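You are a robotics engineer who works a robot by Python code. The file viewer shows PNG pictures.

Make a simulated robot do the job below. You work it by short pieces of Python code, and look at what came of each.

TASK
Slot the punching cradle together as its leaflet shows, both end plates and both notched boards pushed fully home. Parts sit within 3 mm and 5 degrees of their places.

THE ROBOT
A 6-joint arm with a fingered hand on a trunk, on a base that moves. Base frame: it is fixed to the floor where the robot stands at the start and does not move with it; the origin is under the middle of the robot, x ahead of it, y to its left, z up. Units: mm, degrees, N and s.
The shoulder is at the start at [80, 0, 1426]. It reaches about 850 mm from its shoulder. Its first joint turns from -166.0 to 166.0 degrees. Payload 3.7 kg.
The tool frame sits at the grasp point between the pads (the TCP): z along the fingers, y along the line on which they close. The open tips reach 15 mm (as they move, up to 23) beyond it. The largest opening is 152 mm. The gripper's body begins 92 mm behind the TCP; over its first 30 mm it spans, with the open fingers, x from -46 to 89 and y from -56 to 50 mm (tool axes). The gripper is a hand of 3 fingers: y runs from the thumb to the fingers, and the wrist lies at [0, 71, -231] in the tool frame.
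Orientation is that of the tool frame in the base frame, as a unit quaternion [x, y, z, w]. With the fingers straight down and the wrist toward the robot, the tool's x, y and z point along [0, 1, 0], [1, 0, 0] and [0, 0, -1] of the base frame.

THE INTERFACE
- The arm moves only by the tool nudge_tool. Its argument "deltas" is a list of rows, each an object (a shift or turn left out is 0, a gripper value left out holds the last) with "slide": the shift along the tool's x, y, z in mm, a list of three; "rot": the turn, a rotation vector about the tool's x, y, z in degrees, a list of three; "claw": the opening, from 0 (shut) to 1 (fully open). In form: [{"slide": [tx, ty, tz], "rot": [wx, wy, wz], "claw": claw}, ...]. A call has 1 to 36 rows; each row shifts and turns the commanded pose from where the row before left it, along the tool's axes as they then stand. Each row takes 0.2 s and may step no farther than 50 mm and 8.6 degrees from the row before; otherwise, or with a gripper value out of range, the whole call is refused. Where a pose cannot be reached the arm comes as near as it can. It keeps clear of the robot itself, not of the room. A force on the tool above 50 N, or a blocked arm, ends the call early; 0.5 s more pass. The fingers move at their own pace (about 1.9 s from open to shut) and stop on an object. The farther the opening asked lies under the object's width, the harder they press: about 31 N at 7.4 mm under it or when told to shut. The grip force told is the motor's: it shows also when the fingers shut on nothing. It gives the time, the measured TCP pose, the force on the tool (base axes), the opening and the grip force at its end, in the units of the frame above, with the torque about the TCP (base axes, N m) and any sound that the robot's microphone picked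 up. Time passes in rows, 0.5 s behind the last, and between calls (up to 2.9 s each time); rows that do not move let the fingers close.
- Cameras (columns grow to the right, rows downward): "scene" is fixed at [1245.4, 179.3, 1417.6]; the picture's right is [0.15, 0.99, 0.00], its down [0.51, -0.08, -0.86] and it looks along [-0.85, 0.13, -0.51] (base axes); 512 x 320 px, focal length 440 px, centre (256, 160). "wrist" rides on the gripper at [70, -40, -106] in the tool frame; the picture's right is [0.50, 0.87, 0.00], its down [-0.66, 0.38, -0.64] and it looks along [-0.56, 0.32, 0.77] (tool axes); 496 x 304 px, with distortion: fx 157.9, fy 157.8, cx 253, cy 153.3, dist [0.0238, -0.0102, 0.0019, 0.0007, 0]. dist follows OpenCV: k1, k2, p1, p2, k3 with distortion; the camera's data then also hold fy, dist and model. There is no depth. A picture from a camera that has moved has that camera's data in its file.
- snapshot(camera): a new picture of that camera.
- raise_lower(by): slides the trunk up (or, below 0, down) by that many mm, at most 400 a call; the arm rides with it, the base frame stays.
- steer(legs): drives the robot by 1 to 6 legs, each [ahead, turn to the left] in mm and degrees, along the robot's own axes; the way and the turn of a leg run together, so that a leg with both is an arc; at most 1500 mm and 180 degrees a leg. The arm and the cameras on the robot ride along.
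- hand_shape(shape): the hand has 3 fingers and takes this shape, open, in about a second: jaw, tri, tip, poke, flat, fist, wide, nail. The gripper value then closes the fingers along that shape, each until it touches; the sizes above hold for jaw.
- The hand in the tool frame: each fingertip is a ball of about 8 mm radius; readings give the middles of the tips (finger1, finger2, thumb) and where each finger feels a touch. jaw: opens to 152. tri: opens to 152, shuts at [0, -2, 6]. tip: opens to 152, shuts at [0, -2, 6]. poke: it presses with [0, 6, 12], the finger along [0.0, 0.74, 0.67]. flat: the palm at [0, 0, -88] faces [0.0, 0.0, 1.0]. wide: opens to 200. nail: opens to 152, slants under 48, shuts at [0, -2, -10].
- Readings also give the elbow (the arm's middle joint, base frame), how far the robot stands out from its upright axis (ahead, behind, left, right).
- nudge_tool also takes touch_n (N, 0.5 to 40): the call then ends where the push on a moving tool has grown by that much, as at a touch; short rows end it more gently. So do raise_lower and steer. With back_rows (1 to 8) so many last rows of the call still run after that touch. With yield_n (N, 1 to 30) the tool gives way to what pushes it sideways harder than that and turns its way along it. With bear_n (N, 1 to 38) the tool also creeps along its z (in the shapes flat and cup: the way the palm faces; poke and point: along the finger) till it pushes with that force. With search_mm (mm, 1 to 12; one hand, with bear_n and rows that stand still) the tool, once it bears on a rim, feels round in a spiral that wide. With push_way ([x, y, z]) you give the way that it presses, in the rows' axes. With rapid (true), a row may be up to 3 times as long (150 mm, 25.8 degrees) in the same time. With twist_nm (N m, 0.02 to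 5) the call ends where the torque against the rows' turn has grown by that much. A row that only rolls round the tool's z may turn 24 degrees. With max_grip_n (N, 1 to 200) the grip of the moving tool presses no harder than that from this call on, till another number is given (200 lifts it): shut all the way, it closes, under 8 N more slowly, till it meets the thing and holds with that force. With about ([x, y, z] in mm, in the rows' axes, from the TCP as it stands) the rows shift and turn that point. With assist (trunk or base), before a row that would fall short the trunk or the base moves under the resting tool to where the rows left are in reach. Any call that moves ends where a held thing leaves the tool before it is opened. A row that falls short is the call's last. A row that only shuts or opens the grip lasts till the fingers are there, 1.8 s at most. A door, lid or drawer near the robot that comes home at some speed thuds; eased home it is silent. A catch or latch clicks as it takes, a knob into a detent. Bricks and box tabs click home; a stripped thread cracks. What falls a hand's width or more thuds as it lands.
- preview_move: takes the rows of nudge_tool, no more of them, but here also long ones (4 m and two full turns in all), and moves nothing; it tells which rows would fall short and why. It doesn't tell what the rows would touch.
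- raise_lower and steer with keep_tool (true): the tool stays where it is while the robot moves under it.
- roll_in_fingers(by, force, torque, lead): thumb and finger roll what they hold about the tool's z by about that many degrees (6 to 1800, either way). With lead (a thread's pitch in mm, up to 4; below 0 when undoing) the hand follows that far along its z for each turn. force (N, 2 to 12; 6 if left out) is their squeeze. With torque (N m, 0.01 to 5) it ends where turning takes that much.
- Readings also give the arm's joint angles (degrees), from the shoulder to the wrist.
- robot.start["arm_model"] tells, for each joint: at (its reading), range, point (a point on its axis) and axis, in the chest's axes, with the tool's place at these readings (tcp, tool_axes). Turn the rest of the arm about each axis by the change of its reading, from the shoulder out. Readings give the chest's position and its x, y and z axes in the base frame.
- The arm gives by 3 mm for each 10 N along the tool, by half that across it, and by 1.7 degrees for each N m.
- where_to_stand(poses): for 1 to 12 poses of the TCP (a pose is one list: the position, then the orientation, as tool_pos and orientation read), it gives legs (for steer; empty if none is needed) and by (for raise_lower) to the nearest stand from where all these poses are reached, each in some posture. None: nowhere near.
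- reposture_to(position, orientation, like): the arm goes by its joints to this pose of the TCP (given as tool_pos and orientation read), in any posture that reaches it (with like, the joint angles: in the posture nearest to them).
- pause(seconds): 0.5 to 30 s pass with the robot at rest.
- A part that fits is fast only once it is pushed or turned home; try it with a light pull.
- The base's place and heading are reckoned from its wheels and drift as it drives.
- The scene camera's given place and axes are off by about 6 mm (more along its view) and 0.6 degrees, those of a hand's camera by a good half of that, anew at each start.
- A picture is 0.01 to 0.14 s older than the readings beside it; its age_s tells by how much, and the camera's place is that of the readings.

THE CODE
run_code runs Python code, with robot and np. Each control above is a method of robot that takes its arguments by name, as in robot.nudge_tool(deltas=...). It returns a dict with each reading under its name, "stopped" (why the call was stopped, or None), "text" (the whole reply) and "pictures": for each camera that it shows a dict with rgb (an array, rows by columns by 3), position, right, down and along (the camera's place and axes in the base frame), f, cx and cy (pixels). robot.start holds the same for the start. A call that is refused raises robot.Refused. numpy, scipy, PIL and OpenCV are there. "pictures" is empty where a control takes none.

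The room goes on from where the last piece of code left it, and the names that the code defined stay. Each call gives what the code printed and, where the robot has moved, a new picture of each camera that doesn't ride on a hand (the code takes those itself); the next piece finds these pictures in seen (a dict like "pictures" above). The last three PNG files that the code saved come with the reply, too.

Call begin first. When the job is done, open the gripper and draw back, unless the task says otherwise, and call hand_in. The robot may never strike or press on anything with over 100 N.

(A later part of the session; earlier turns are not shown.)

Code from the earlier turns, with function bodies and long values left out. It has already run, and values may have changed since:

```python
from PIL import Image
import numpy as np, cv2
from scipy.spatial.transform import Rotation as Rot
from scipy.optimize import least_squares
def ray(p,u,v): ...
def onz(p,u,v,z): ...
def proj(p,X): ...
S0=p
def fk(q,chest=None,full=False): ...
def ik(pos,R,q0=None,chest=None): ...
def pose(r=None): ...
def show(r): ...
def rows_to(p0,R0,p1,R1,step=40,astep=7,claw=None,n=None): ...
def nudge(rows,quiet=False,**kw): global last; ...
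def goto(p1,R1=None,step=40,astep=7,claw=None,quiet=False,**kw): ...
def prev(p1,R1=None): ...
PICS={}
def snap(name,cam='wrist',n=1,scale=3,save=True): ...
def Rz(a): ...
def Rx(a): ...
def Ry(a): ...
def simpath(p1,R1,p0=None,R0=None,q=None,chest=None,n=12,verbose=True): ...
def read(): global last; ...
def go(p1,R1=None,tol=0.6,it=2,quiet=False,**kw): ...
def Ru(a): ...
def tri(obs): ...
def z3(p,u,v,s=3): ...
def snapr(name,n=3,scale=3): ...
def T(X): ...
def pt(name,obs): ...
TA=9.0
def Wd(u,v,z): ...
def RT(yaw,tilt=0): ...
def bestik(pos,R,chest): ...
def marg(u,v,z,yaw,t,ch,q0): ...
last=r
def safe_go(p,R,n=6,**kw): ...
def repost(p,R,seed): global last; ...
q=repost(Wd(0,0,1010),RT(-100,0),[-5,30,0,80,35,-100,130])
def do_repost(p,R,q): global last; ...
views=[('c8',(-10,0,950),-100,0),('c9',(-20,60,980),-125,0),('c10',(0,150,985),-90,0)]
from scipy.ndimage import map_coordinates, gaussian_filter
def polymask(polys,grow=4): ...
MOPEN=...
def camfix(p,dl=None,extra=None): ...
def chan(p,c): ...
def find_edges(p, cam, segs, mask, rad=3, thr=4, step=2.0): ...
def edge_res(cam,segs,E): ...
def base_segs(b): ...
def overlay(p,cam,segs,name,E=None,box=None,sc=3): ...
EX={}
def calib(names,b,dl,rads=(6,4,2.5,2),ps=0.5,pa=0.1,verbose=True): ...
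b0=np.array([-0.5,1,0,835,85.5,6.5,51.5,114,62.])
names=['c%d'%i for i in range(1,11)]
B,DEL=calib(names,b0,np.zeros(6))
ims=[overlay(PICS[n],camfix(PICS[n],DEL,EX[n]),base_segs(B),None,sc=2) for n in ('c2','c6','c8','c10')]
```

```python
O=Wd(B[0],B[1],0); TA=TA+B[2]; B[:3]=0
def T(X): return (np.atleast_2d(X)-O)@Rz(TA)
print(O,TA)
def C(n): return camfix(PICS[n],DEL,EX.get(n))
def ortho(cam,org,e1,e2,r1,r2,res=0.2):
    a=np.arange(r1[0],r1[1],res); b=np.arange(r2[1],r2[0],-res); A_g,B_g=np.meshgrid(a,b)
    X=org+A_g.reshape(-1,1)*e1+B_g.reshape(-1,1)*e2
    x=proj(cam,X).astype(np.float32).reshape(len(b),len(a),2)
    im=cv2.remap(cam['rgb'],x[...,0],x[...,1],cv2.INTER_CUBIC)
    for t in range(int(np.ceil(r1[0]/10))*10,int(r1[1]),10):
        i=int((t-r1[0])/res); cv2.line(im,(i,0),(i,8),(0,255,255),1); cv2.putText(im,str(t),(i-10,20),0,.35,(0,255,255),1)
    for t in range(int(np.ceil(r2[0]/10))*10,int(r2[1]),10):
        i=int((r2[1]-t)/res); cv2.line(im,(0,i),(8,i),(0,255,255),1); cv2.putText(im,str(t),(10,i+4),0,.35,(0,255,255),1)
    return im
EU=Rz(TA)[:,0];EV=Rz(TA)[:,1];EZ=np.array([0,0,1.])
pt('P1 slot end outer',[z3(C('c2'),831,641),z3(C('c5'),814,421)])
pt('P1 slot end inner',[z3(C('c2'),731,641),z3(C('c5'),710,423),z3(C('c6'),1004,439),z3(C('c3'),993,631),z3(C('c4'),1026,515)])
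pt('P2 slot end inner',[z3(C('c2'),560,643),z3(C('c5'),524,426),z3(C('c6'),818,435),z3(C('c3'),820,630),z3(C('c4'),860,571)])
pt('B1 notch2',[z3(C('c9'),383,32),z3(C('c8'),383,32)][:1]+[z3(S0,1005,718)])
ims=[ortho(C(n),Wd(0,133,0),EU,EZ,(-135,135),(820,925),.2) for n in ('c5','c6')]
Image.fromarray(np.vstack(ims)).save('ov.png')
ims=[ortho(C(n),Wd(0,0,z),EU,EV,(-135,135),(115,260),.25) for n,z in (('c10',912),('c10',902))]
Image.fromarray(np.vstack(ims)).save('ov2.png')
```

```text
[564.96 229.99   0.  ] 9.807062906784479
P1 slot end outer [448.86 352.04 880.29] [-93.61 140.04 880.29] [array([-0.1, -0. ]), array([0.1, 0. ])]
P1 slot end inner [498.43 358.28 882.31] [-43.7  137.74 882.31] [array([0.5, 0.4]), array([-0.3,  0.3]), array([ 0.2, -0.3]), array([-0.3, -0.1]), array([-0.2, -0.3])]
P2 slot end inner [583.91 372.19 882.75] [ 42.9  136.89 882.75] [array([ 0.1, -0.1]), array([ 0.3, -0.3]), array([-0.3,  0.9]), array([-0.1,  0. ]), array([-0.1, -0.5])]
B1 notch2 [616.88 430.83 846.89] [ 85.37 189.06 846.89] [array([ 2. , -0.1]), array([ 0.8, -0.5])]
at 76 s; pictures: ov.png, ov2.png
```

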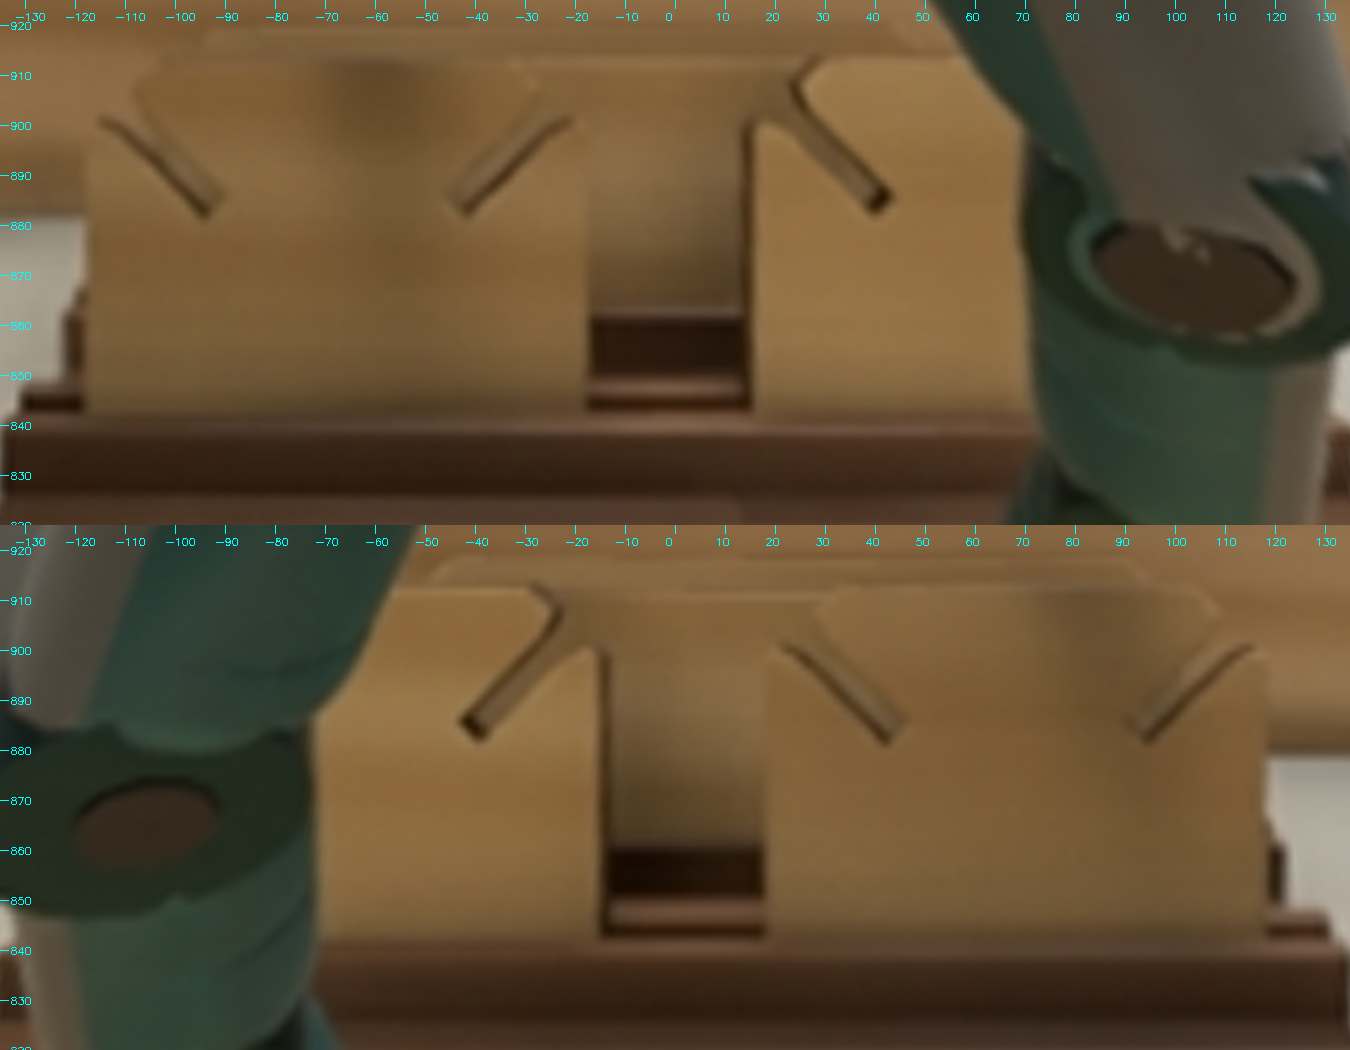

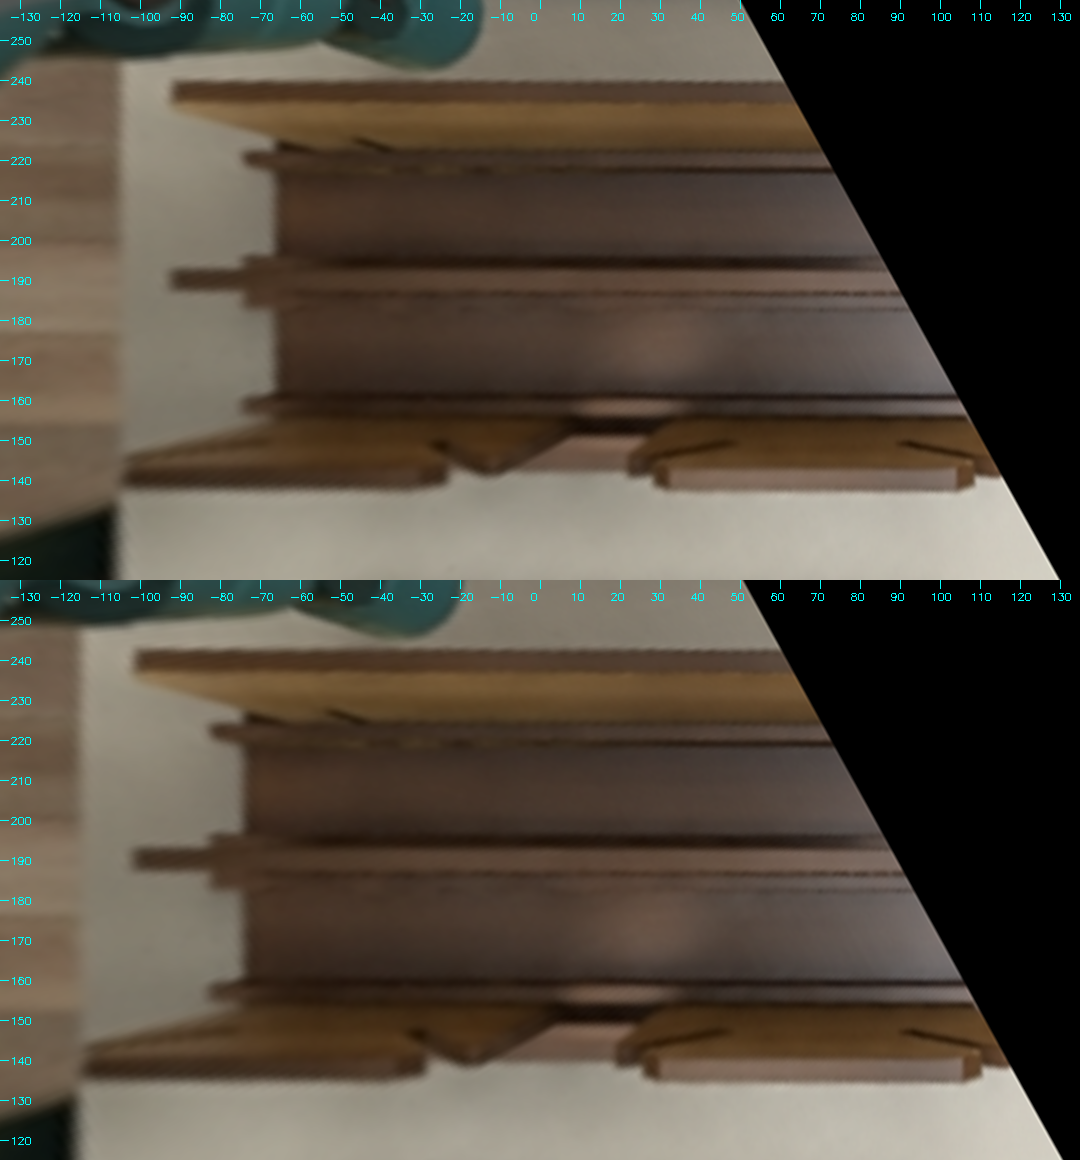

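```python
ims=[ortho(C(n),Wd(0,137.5,0),EU,EZ,r,(860,920),.1) for n,r in (('c5',(-128,-8)),('c6',(8,128)))]
Image.fromarray(np.vstack(ims)).save('ov.png')
def claw(c,n=3,**kw):
    r=nudge([{'claw':c}]+[{} for i in range(n)],quiet=True,**kw); show(r); print('tips',r['fingertips']); return r
def tp(): 
    p,R=pose(); return T(p)[0]
safe_go(Wd(-68,136.5,940),RT(-90,0),it=2,claw=0.27)
r=read(); print(r['text']); print(tp())
snap('g1',n=3)
```

```text
t 80.2 pos [474.7, 352.3, 940.0] q [0.996, 0.087, 0.002, -0.001] F [-1.1, -1.1, -0.1] T [-0.01, -0.01, -0.01] open 40.0 grip 0.0 J [-14.3, 19.9, 0.0, 97.0, 36.1, -96.1, 125.1] stopped None
clock: 80.7
tool_pos: [474.7, 352.4, 940.0]
orientation: [0.996, 0.087, 0.002, -0.001]
wrist_force: [-0.4, -0.1, 0.4]
mean force: [-0.44, -0.09, 0.03]
ft_torque: [-0.02, 0.03, 0.0]
opening: 40.0
grip_force: 0.0
shape: jaw
fingertips: [[25.1, 13.6, 7.3], [-25.3, 13.7, 6.2], [0.2, -28.7, 6.3]]
joint angles: [-14.3, 19.9, 0.0, 97.0, 36.1, -96.1, 125.1]
elbow: [279.7, 141.0, 1086.0]
trunk travel left (down, up): [-750.0, 90.0]
robot x, y, heading: [79.4, 31.4, 20.1]
stands out: [581.0, 268.0, 304.0, 304.0]
chest position: [81.6, 30.2, 1391.6]
chest axes: [[0.9389, 0.3442, 0.0], [-0.3442, 0.9389, 0.0], [0.0, 0.0001, 1.0]]
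[-68.09 135.99 940.  ]
at 81 s; pictures: scene, ov.png, g1.png
```

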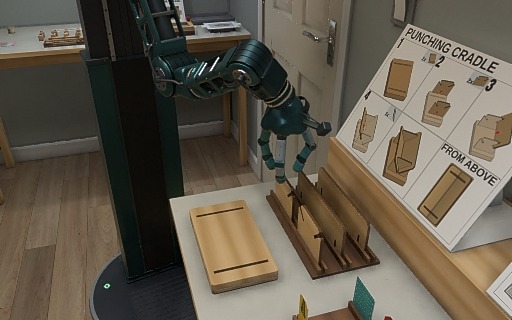

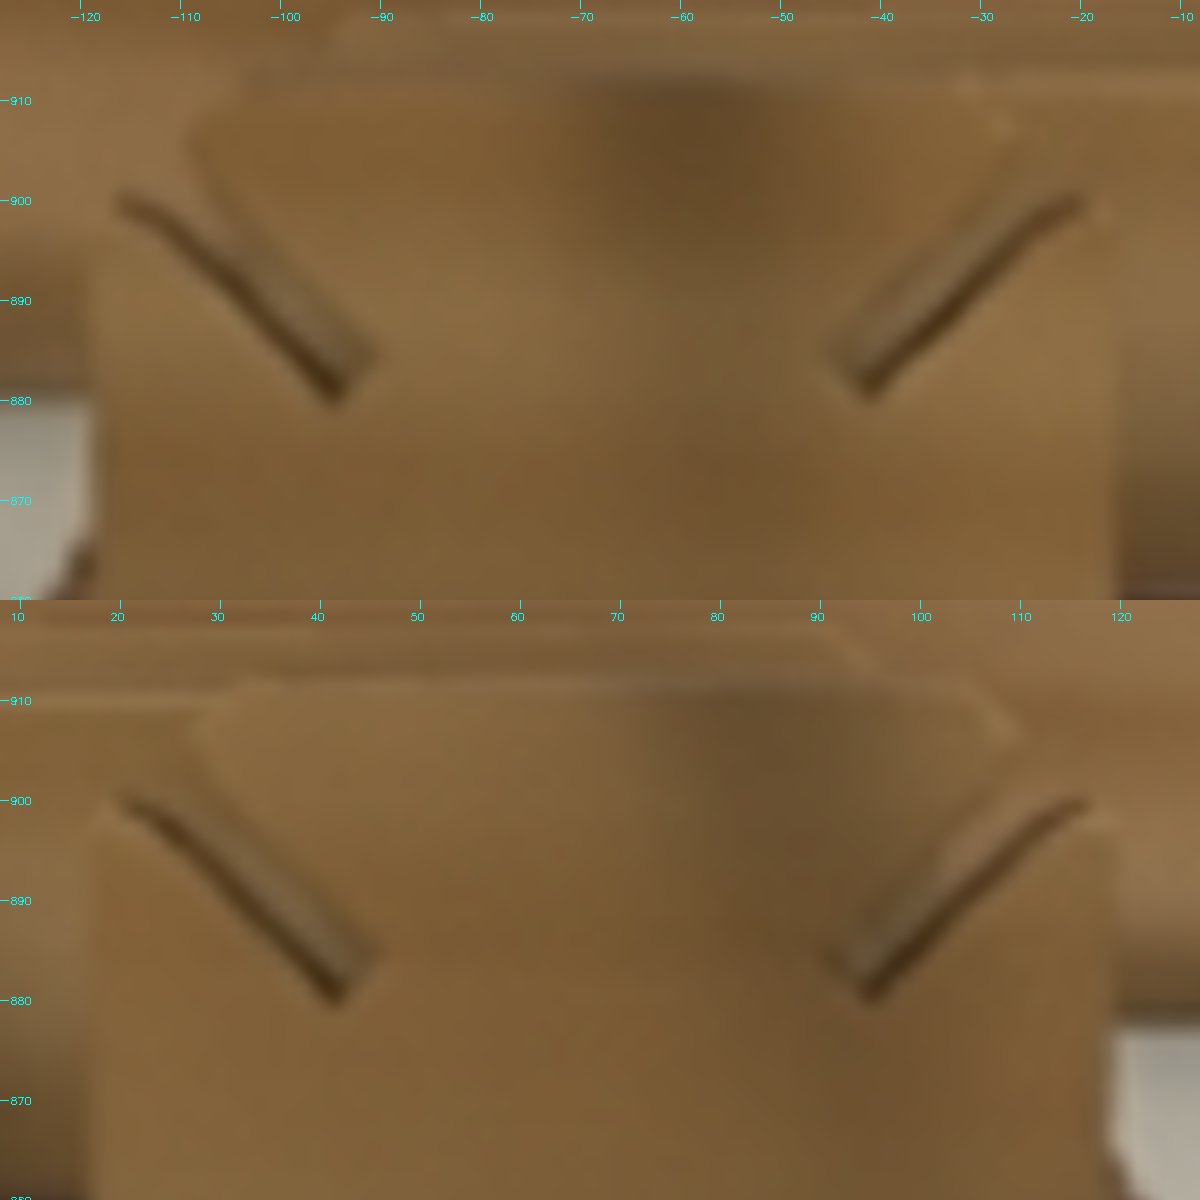

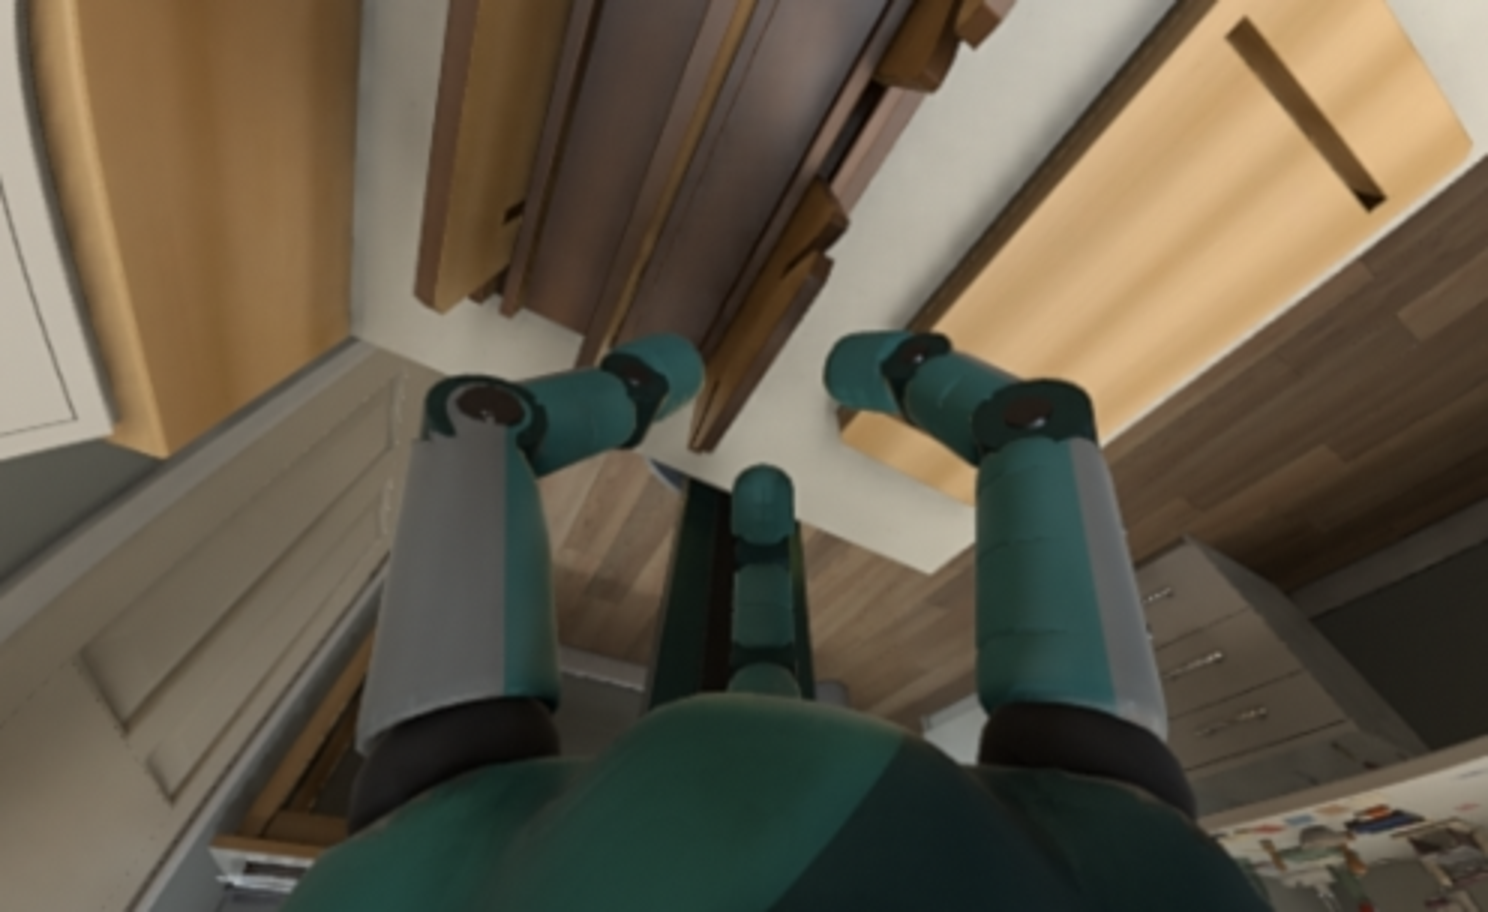

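```python
def toolray_plane(n,u,v,axis,val,s=3):
    c=C(n); p,R=PICS[n]['tool']; o=R.T@(c['position']-p); d=R.T@ray(*z3(c,u,v,s)); return o+d*(val-o[axis])/d[axis]
for nm,u,v,x in (('tip',668,368,0),('dist',635,380,8),('mid',490,405,10),('dist out',610,355,0),('mid out',440,385,0),('tipend',690,345,0)): print(nm,toolray_plane('g1',u,v,0,x))
claw(0.2)
```

```text
tip [  0.   -30.92   9.94]
dist [  8.   -38.45 -14.72]
mid [ 10.   -58.43 -42.67]
dist out [  0.   -46.04   3.12]
mid out [  0.   -70.01 -31.68]
tipend [  0.   -26.43  28.55]
t 81.9 pos [474.7, 352.3, 940.0] q [0.996, 0.087, 0.002, -0.001] F [-0.5, -0.1, 0.1] T [0.01, -0.01, 0.01] open 29.9 grip 0.0 J [-14.3, 19.9, 0.0, 97.0, 36.1, -96.1, 125.1] stopped None
tips [[20.2, 11.2, 6.5], [-19.8, 10.6, 6.5], [0.0, -23.8, 5.8]]
at 82 s; pictures: scene
```

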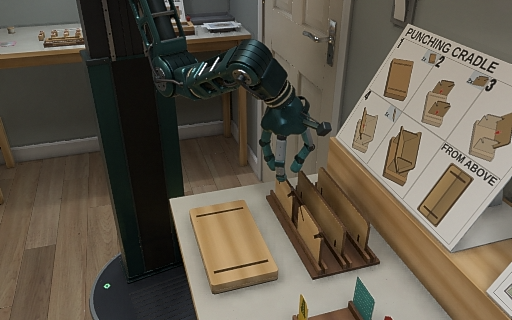

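```python
r=go(Wd(-68,136.5,900),RT(-90,0),it=1,step=10,touch_n=4); print(tp())
snap('g2',n=2)
if not r['stopped']:
    r=claw(0.0,n=4,max_grip_n=200); print(r['text']); print(tp())
    snap('g3',n=3)
```

```text
t 85.5 pos [475.0, 351.7, 898.9] q [0.996, 0.087, 0.0, 0.0] F [-1.2, 1.2, 0.2] T [-0.01, 0.01, -0.03] open 29.9 grip 0.0 J [-14.1, 18.3, 0.0, 90.5, 35.9, -89.8, 120.2] stopped None
[-67.91 135.25 898.9 ]
t 87.5 pos [475.1, 351.7, 898.8] q [0.996, 0.087, 0.0, 0.0] F [-0.8, -0.6, -0.5] T [0.0, 0.0, 0.02] open 6.6 grip 30.7 J [-14.1, 18.3, 0.0, 90.5, 35.9, -89.7, 120.2] stopped None
tips [[5.0, 2.3, 6.0], [-5.2, 3.0, 4.2], [-0.6, -13.1, 5.6]]
clock: 87.5
tool_pos: [475.1, 351.7, 898.8]
orientation: [0.996, 0.087, 0.0, 0.0]
wrist_force: [-0.8, -0.6, -0.5]
mean force: [-0.18, -0.05, 0.07]
ft_torque: [0.0, 0.0, 0.02]
opening: 6.6
grip_force: 30.7
shape: jaw
fingertips: [[5.0, 2.3, 6.0], [-5.2, 3.0, 4.2], [-0.6, -13.1, 5.6]]
touch: [[3.5, -0.2, 4.3], -, [-0.6, -7.8, 6.5]]
joint angles: [-14.1, 18.3, 0.0, 90.5, 35.9, -89.7, 120.2]
elbow: [275.3, 136.0, 1078.4]
joints allow a turn about the tool's z of: [50.0, -40.0]
trunk travel left (down, up): [-750.0, 90.0]
robot x, y, heading: [79.4, 31.4, 20.1]
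stands out: [582.0, 268.0, 304.0, 304.0]
chest position: [81.6, 30.2, 1391.6]
chest axes: [[0.9389, 0.3442, -0.0001], [-0.3442, 0.9389, 0.0], [0.0001, 0.0001, 1.0]]
[-67.81 135.24 898.8 ]
at 87 s; pictures: scene, g2.png, g3.png
```

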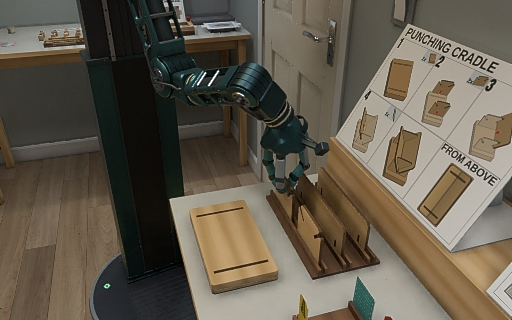

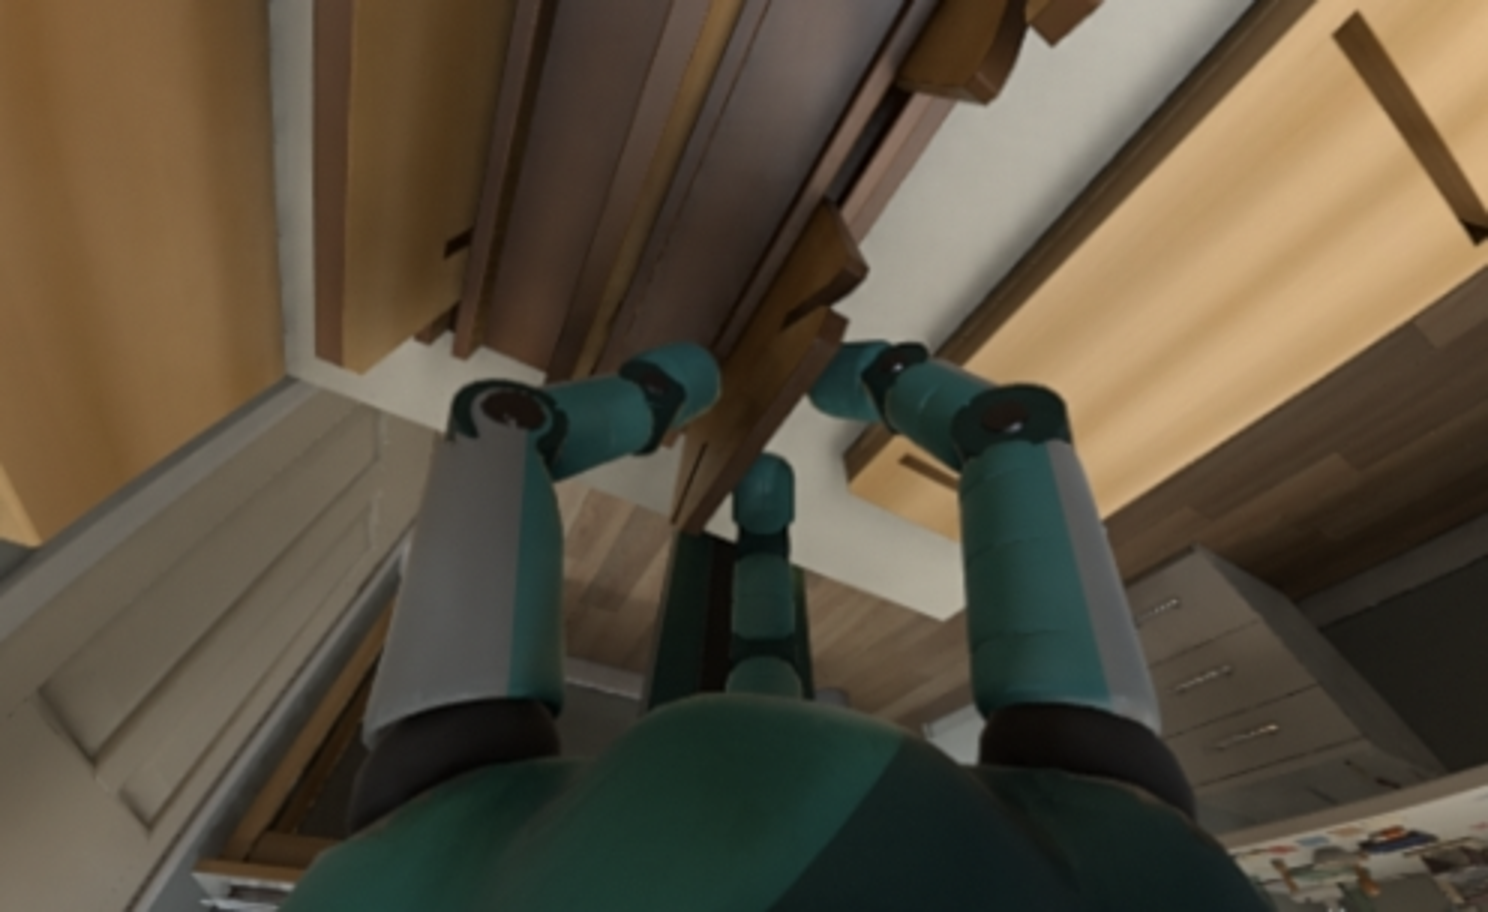

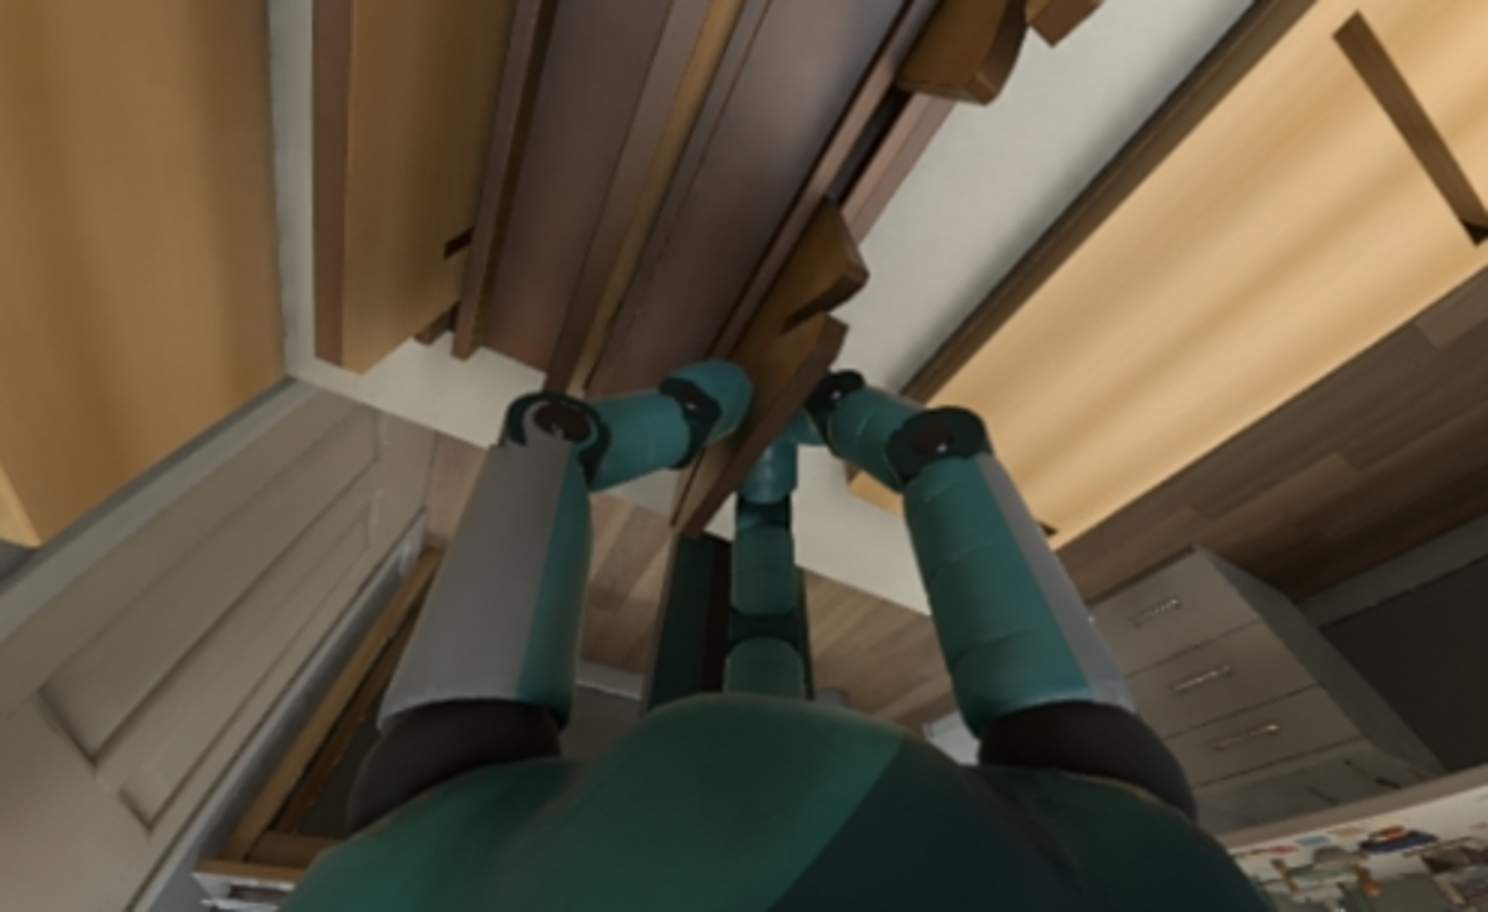

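```python
r=goto(Wd(-67.8,135.3,925),step=5,touch_n=8); print(r['text'])
snap('g4',n=3)
```

```text
t 89.2 pos [474.6, 351.5, 928.9] q [0.996, 0.087, 0.0, 0.0] F [-0.4, 0.4, -0.6] T [0.03, 0.02, -0.02] open 6.6 grip 30.8 J [-14.1, 19.5, 0.0, 95.2, 36.0, -94.5, 123.6] stopped None
clock: 89.2
tool_pos: [474.6, 351.5, 928.9]
orientation: [0.996, 0.087, 0.0, 0.0]
wrist_force: [-0.4, 0.4, -0.6]
ft_torque: [0.03, 0.02, -0.02]
opening: 6.6
grip_force: 30.8
shape: jaw
fingertips: [[5.0, 2.3, 6.0], [-5.2, 3.0, 4.2], [-0.6, -13.1, 5.6]]
touch: [[3.6, 0.2, 4.5], -, [0.2, -7.7, 6.3]]
joint angles: [-14.1, 19.5, 0.0, 95.2, 36.0, -94.5, 123.6]
elbow: [277.4, 141.4, 1081.5]
joints allow a turn about the tool's z of: [50.0, -40.0]
trunk travel left (down, up): [-750.0, 90.0]
robot x, y, heading: [79.4, 31.4, 20.1]
stands out: [582.0, 268.0, 304.0, 304.0]
chest position: [81.6, 30.3, 1391.6]
chest axes: [[0.9389, 0.3442, -0.0001], [-0.3442, 0.9389, -0.0001], [0.0, 0.0001, 1.0]]
at 89 s; pictures: scene, g4.png
```

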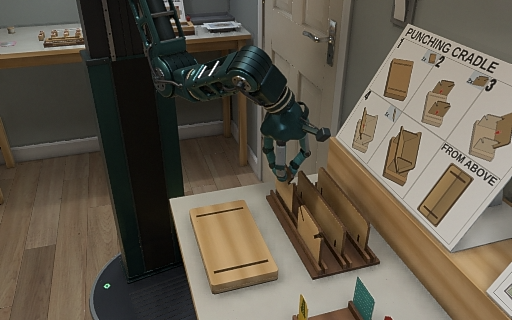

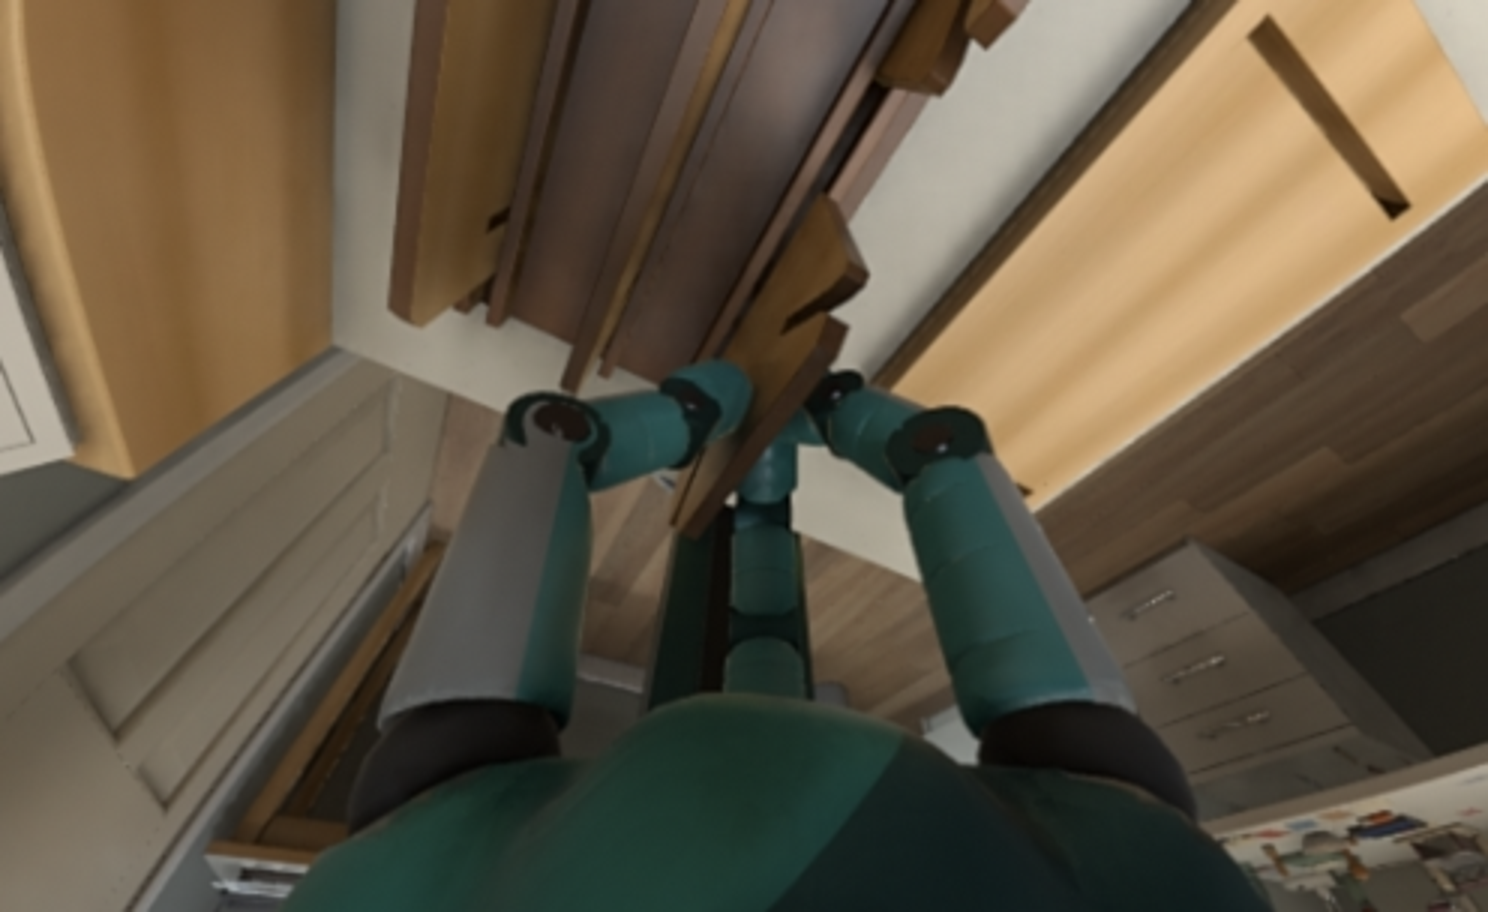

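```python
for i in range(2): read(); print(tp())
def step(d,n=1,**kw):
    p,R=pose(); dv=Rz(TA)@np.array(d,float)
    r=nudge([{'slide':[float(x) for x in R.T@dv/n]} for i in range(n)],quiet=True,**kw); a=tp(); 
    return r
for d,n in (([0,0,20],2),([0,0,20],2),([0,0,5],1),([0,0,-5],1),([0,0,-2],1),([0,0,2],1),([0,-5,0],1),([0,1,0],1),([0,1,0],1),([1,0,0],1),([1,0,0],1)):
    a=tp(); step(d,n); b=tp(); read(); print(d,b-a,tp()-a)
```

```text
[-68.36 135.03 928.7 ]
[-68.45 135.04 928.6 ]
[0, 0, 20] [-1.1   0.09 19.  ] [-0.9   0.05 19.  ]
[0, 0, 20] [ 0.58  0.41 17.  ] [ 0.83  0.67 17.5 ]
[0, 0, 5] [0.77 0.37 6.3 ] [0.89 0.45 6.3 ]
[0, 0, -5] [ 0.65 -0.92 -5.6 ] [ 0.65 -0.92 -5.5 ]
[0, 0, -2] [ 0.61 -0.    0.2 ] [ 0.49 -0.09  0.2 ]
[0, 0, 2] [-1.64 -0.12  0.5 ] [-1.55 -0.14  0.6 ]
[0, -5, 0] [ 0.06 -3.77  0.5 ] [ 0.27 -3.7   0.5 ]
[0, 1, 0] [-0.62  0.51 -0.6 ] [-0.62  0.51 -0.7 ]
[0, 1, 0] [1.69 1.54 1.8 ] [1.69 1.54 1.9 ]
[1, 0, 0] [-0.02 -0.1  -0.1 ] [-0.02 -0.1  -0.1 ]
[1, 0, 0] [-0.34 -1.36 -1.6 ] [-0.35 -1.46 -1.6 ]
at 104 s; pictures: scene
```

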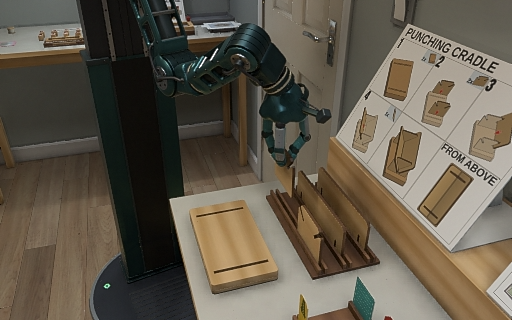

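```python
safe_go(Wd(-30,60,1010),RT(-95,0),it=0,step=30)
safe_go(Wd(0,0,1010),RT(-100,0),it=0,step=30)
q=repost(Wd(-20,0,1010),RT(165,0),[-6,23,0,109,-20,-96,-157])
do_repost(Wd(-20,0,1010),RT(165,0),q)
safe_go(Wd(-85,0,960),RT(180,0),it=0,step=25,astep=4)
print(last['text'])
snap('h1',n=4)
```

```text
t 105.8 pos [525.3, 285.4, 1010.8] q [0.999, 0.043, 0.001, 0.002] F [-0.2, 0.3, -0.3] T [0.04, -0.01, -0.01] open 6.4 grip 31.1 J [-2.8, 26.2, 0.0, 103.7, 40.3, -110.0, 129.0] stopped None
t 107.6 pos [566.5, 226.6, 1008.9] q [1.0, -0.004, 0.001, -0.002] F [0.0, -0.6, -0.2] T [0.04, 0.01, 0.01] open 6.4 grip 31.7 J [6.5, 28.2, 0.0, 99.7, 41.8, -110.2, 125.4] stopped None
ik [  -9.   20.    0.  114.  -21.  -99. -156.] 0.0
    [   0.   -2. 1010.] [ 0.  0. -1.]
    [  79.   -9. 1026.] [ 0.54 -0.08 -0.84]
    [ 121.   24. 1067.] [ 0.84  0.13 -0.53]
    [ 111.   78. 1088.] [ 0.79  0.49 -0.37]
    [  64.  108. 1068.] [ 0.49  0.7  -0.52]
    [  11.   80. 1027.] [ 0.16  0.53 -0.83]
    [ -20.    0. 1010.] [ 0. -0. -1.]
Traceback (most recent call last):
  File "code31", line 5, in <module>
    do_repost(Wd(-20,0,1010),RT(165,0),q)
    ~~~~~~~~~^^^^^^^^^^^^^^^^^^^^^^^^^^^^
  File "code22", line 4, in do_repost
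    r=robot.reposture_to(position=[float(x) for x in p],orientation=[float(x) for x in Rot.from_matrix(R).as_quat()],like=[float(x) for x in q]); last=r; show(r); print(r['chest position']); read(); return r
Refused: it found no way there; nothing moved
at 108 s; pictures: scene
```

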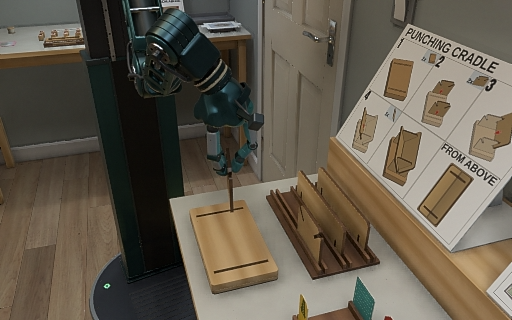

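```python
def joint_rows(q1,n):
    q0=np.array(last['joint angles'],float); rows=[]; pp,RR=fk(q0)
    for s in np.linspace(0,1,n+1)[1:]:
        p2,R2=fk(q0+(q1-q0)*s); rows+=rows_to(pp,RR,p2,R2,n=1); pp,RR=p2,R2
    return rows
def swing(q1,nseg=2,n=26):
    q0=np.array(last['joint angles'],float)
    for k in range(1,nseg+1):
        rows=joint_rows(q0+(q1-q0)*k/nseg,n)
        t=robot.preview_move(deltas=rows)['text']; print(t.split('\n')[0])
        if not t.startswith('every row'): print(t); return False
        r=nudge(rows)
        if r['stopped']: return False
    read(); return True
if swing(q):
    safe_go(Wd(-85,0,960),RT(180,0),it=0,step=25,astep=4)
    print(last['text'])
    snap('h1',n=4)
```

```text
every row is in reach
t 113.3 pos [661.4, 326.1, 1085.9] q [0.343, 0.755, 0.512, 0.225] F [-0.1, 1.2, -0.5] T [0.0, 0.01, 0.0] open 6.4 grip 31.3 J [-1.2, 24.1, 0.0, 106.8, 10.2, -104.4, -15.2] stopped None
every row is in reach
t 119.0 pos [546.7, 227.0, 1008.3] q [-0.676, 0.737, 0.0, 0.001] F [0.7, -0.4, 0.4] T [-0.03, 0.02, 0.0] open 6.4 grip 31.0 J [-8.7, 20.2, 0.0, 113.6, -21.0, -98.2, -155.9] stopped None
t 121.5 pos [481.6, 217.1, 962.0] q [0.764, -0.645, 0.001, 0.0] F [0.0, -0.5, -0.7] T [-0.01, -0.01, -0.01] open 6.4 grip 31.2 J [-10.1, 5.7, 0.0, 123.3, -13.1, -90.8, -164.2] stopped None
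clock: 121.5
tool_pos: [481.6, 217.1, 962.0]
orientation: [0.764, -0.645, 0.001, 0.0]
wrist_force: [0.0, -0.5, -0.7]
mean force: [-0.19, 0.3, -0.16]
ft_torque: [-0.01, -0.01, -0.01]
opening: 6.4
grip_force: 31.2
shape: jaw
fingertips: [[5.0, 2.3, 6.0], [-5.2, 3.0, 4.2], [-0.6, -13.1, 5.6]]
touch: [-, -, [-0.1, -8.4, 5.8]]
joint angles: [-10.1, 5.7, 0.0, 123.3, -13.1, -90.8, -164.2]
elbow: [217.0, 92.9, 1056.8]
trunk travel left (down, up): [-750.0, 90.0]
robot x, y, heading: [79.4, 31.4, 20.1]
stands out: [501.0, 268.0, 304.0, 304.0]
chest position: [81.8, 29.4, 1390.9]
chest axes: [[0.9389, 0.3442, 0.0], [-0.3442, 0.9389, 0.0], [0.0, 0.0, 1.0]]
at 121 s; pictures: scene, h1.png
```

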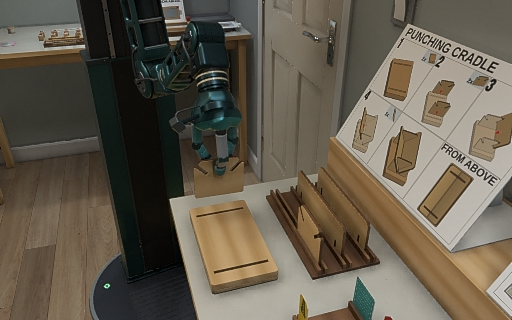

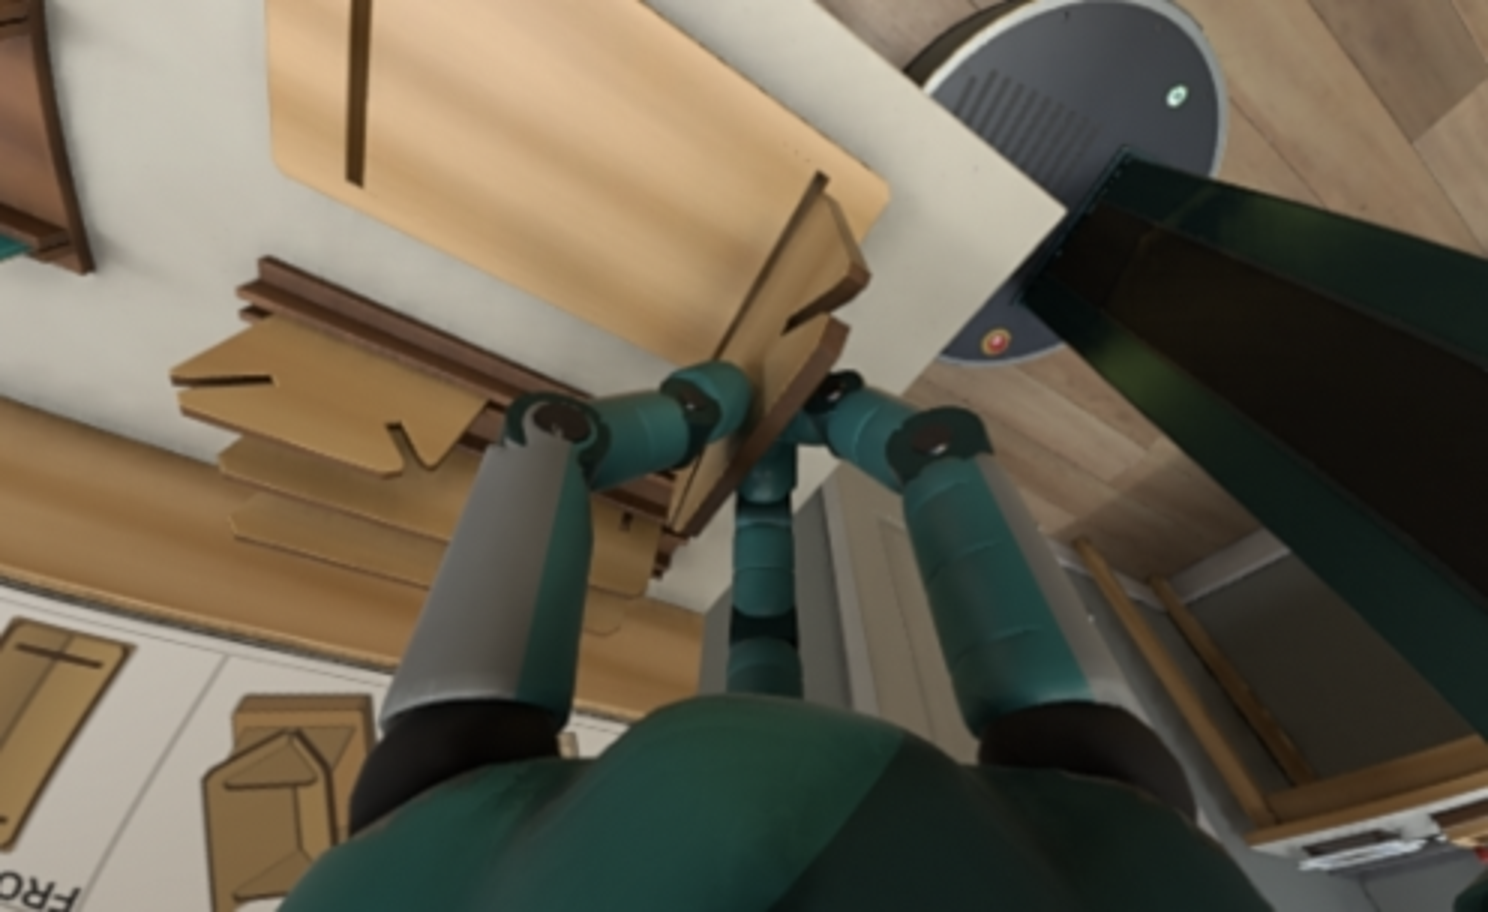

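```python
MSHUT=polymask([[(660,385),(700,360),(745,365),(755,410),(720,440),(690,468),(592,492),(575,720),(560,760),(700,695),(725,690),(735,490),(790,420),(805,385),(835,368),(870,385),(925,405),(975,405),(995,450),(1135,710),(1200,790),(1280,912),(280,912),(340,790),(380,720),(485,450),(505,400),(550,390),(600,398)]],grow=3)
def locate(n,mask,segf=None,rads=(4,2.5,2),prior=(1.0,0.2),dl=None,ex0=None,thr=6,verbose=True):
    p=PICS[n]; sg=base_segs(B) if segf is None else segf; ex=np.zeros(6) if ex0 is None else ex0.copy()
    dl=DEL if dl is None else dl
    for rad in rads:
        E=find_edges(p,camfix(p,dl,ex),sg,mask,rad=rad,thr=thr)
        def f(x):
            r=edge_res(camfix(p,dl,x),sg,E)/0.3; r=np.sign(r)*np.sqrt(2*(np.sqrt(1+r*r)-1))
            return np.r_[r,x[:3]/prior[0],x[3:]/prior[1]]
        r=least_squares(f,ex); ex=r.x
    rr=edge_res(camfix(p,dl,ex),sg,E)
    if verbose: print('locate',n,len(E),np.median(abs(rr)).round(2),ex)
    EX[n]=ex; return ex,E
def truetool(n):
    p=PICS[n]; c0=camfix(p); c1=C(n); tpos,tR=p['tool']
    R0=np.array([c0['right'],c0['down'],c0['along']]).T; R1=np.array([c1['right'],c1['down'],c1['along']]).T
    D=R1@R0.T; return c1['position']+D@(tpos-c0['position']),D@tR
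sp=snap('s1','scene',n=5,save=False)
SD,E=locate('s1',None,rads=(5,3,2),prior=(6,.6),dl=np.zeros(6))
def CS(n): return camfix(PICS[n],SD)
locate('h1',MSHUT)
PH=88.; TH=5.
def plate_outline(H=None):
    H=PH if H is None else H
    h=[(0,0),(35.5,0),(41,-5.5),(38,-11.1),(22.2,-26.9),(26.4,-31.1),(42.5,-15),(48,-12),(51,-15),(51,-H),(0,-H)]
    return np.array(h+[(-x,z) for x,z in h[-2:0:-1]])
def wire(outl,pos,R,th=None):
    th=TH if th is None else th
    S=[]
    for y in (-th/2,th/2):
        for i in range(len(outl)):
            a=outl[i]; b=outl[(i+1)%len(outl)]
            S.append((pos+R@[a[0],y,a[1]],pos+R@[b[0],y,b[1]]))
    return S
tpos,tR=truetool('h1'); print(T(tpos))
Rtp=np.diag([1,-1,-1.])
S=wire(plate_outline(),tpos+tR@[0,-4.8,-12.2],tR@Rtp)
overlay(PICS['h1'],C('h1'),S+base_segs(B),'ov',box=(200,40,320,200),sc=7)
overlay(PICS['s1'],CS('s1'),S+base_segs(B),'ov2',box=(175,140,295,300),sc=7)
Image.fromarray(np.hstack([np.array(Image.open('ov.png')),np.array(Image.open('ov2.png'))])).save('ov.png')
Image.fromarray(np.hstack([overlay(PICS['h1'],C('h1'),[],None,box=(200,40,320,200),sc=7),overlay(PICS['s1'],CS('s1'),[],None,box=(175,140,295,300),sc=7)])).save('ov2.png')
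```

```text
locate s1 164 0.06 [ 8.39 -2.3   5.81  0.26 -0.56 -0.69]
locate h1 211 0.09 [ 0.06  1.49 -1.26 -0.11  0.09 -0.03]
[[-84.84   1.82 964.07]]
at 121 s; pictures: ov.png, ov2.png
```

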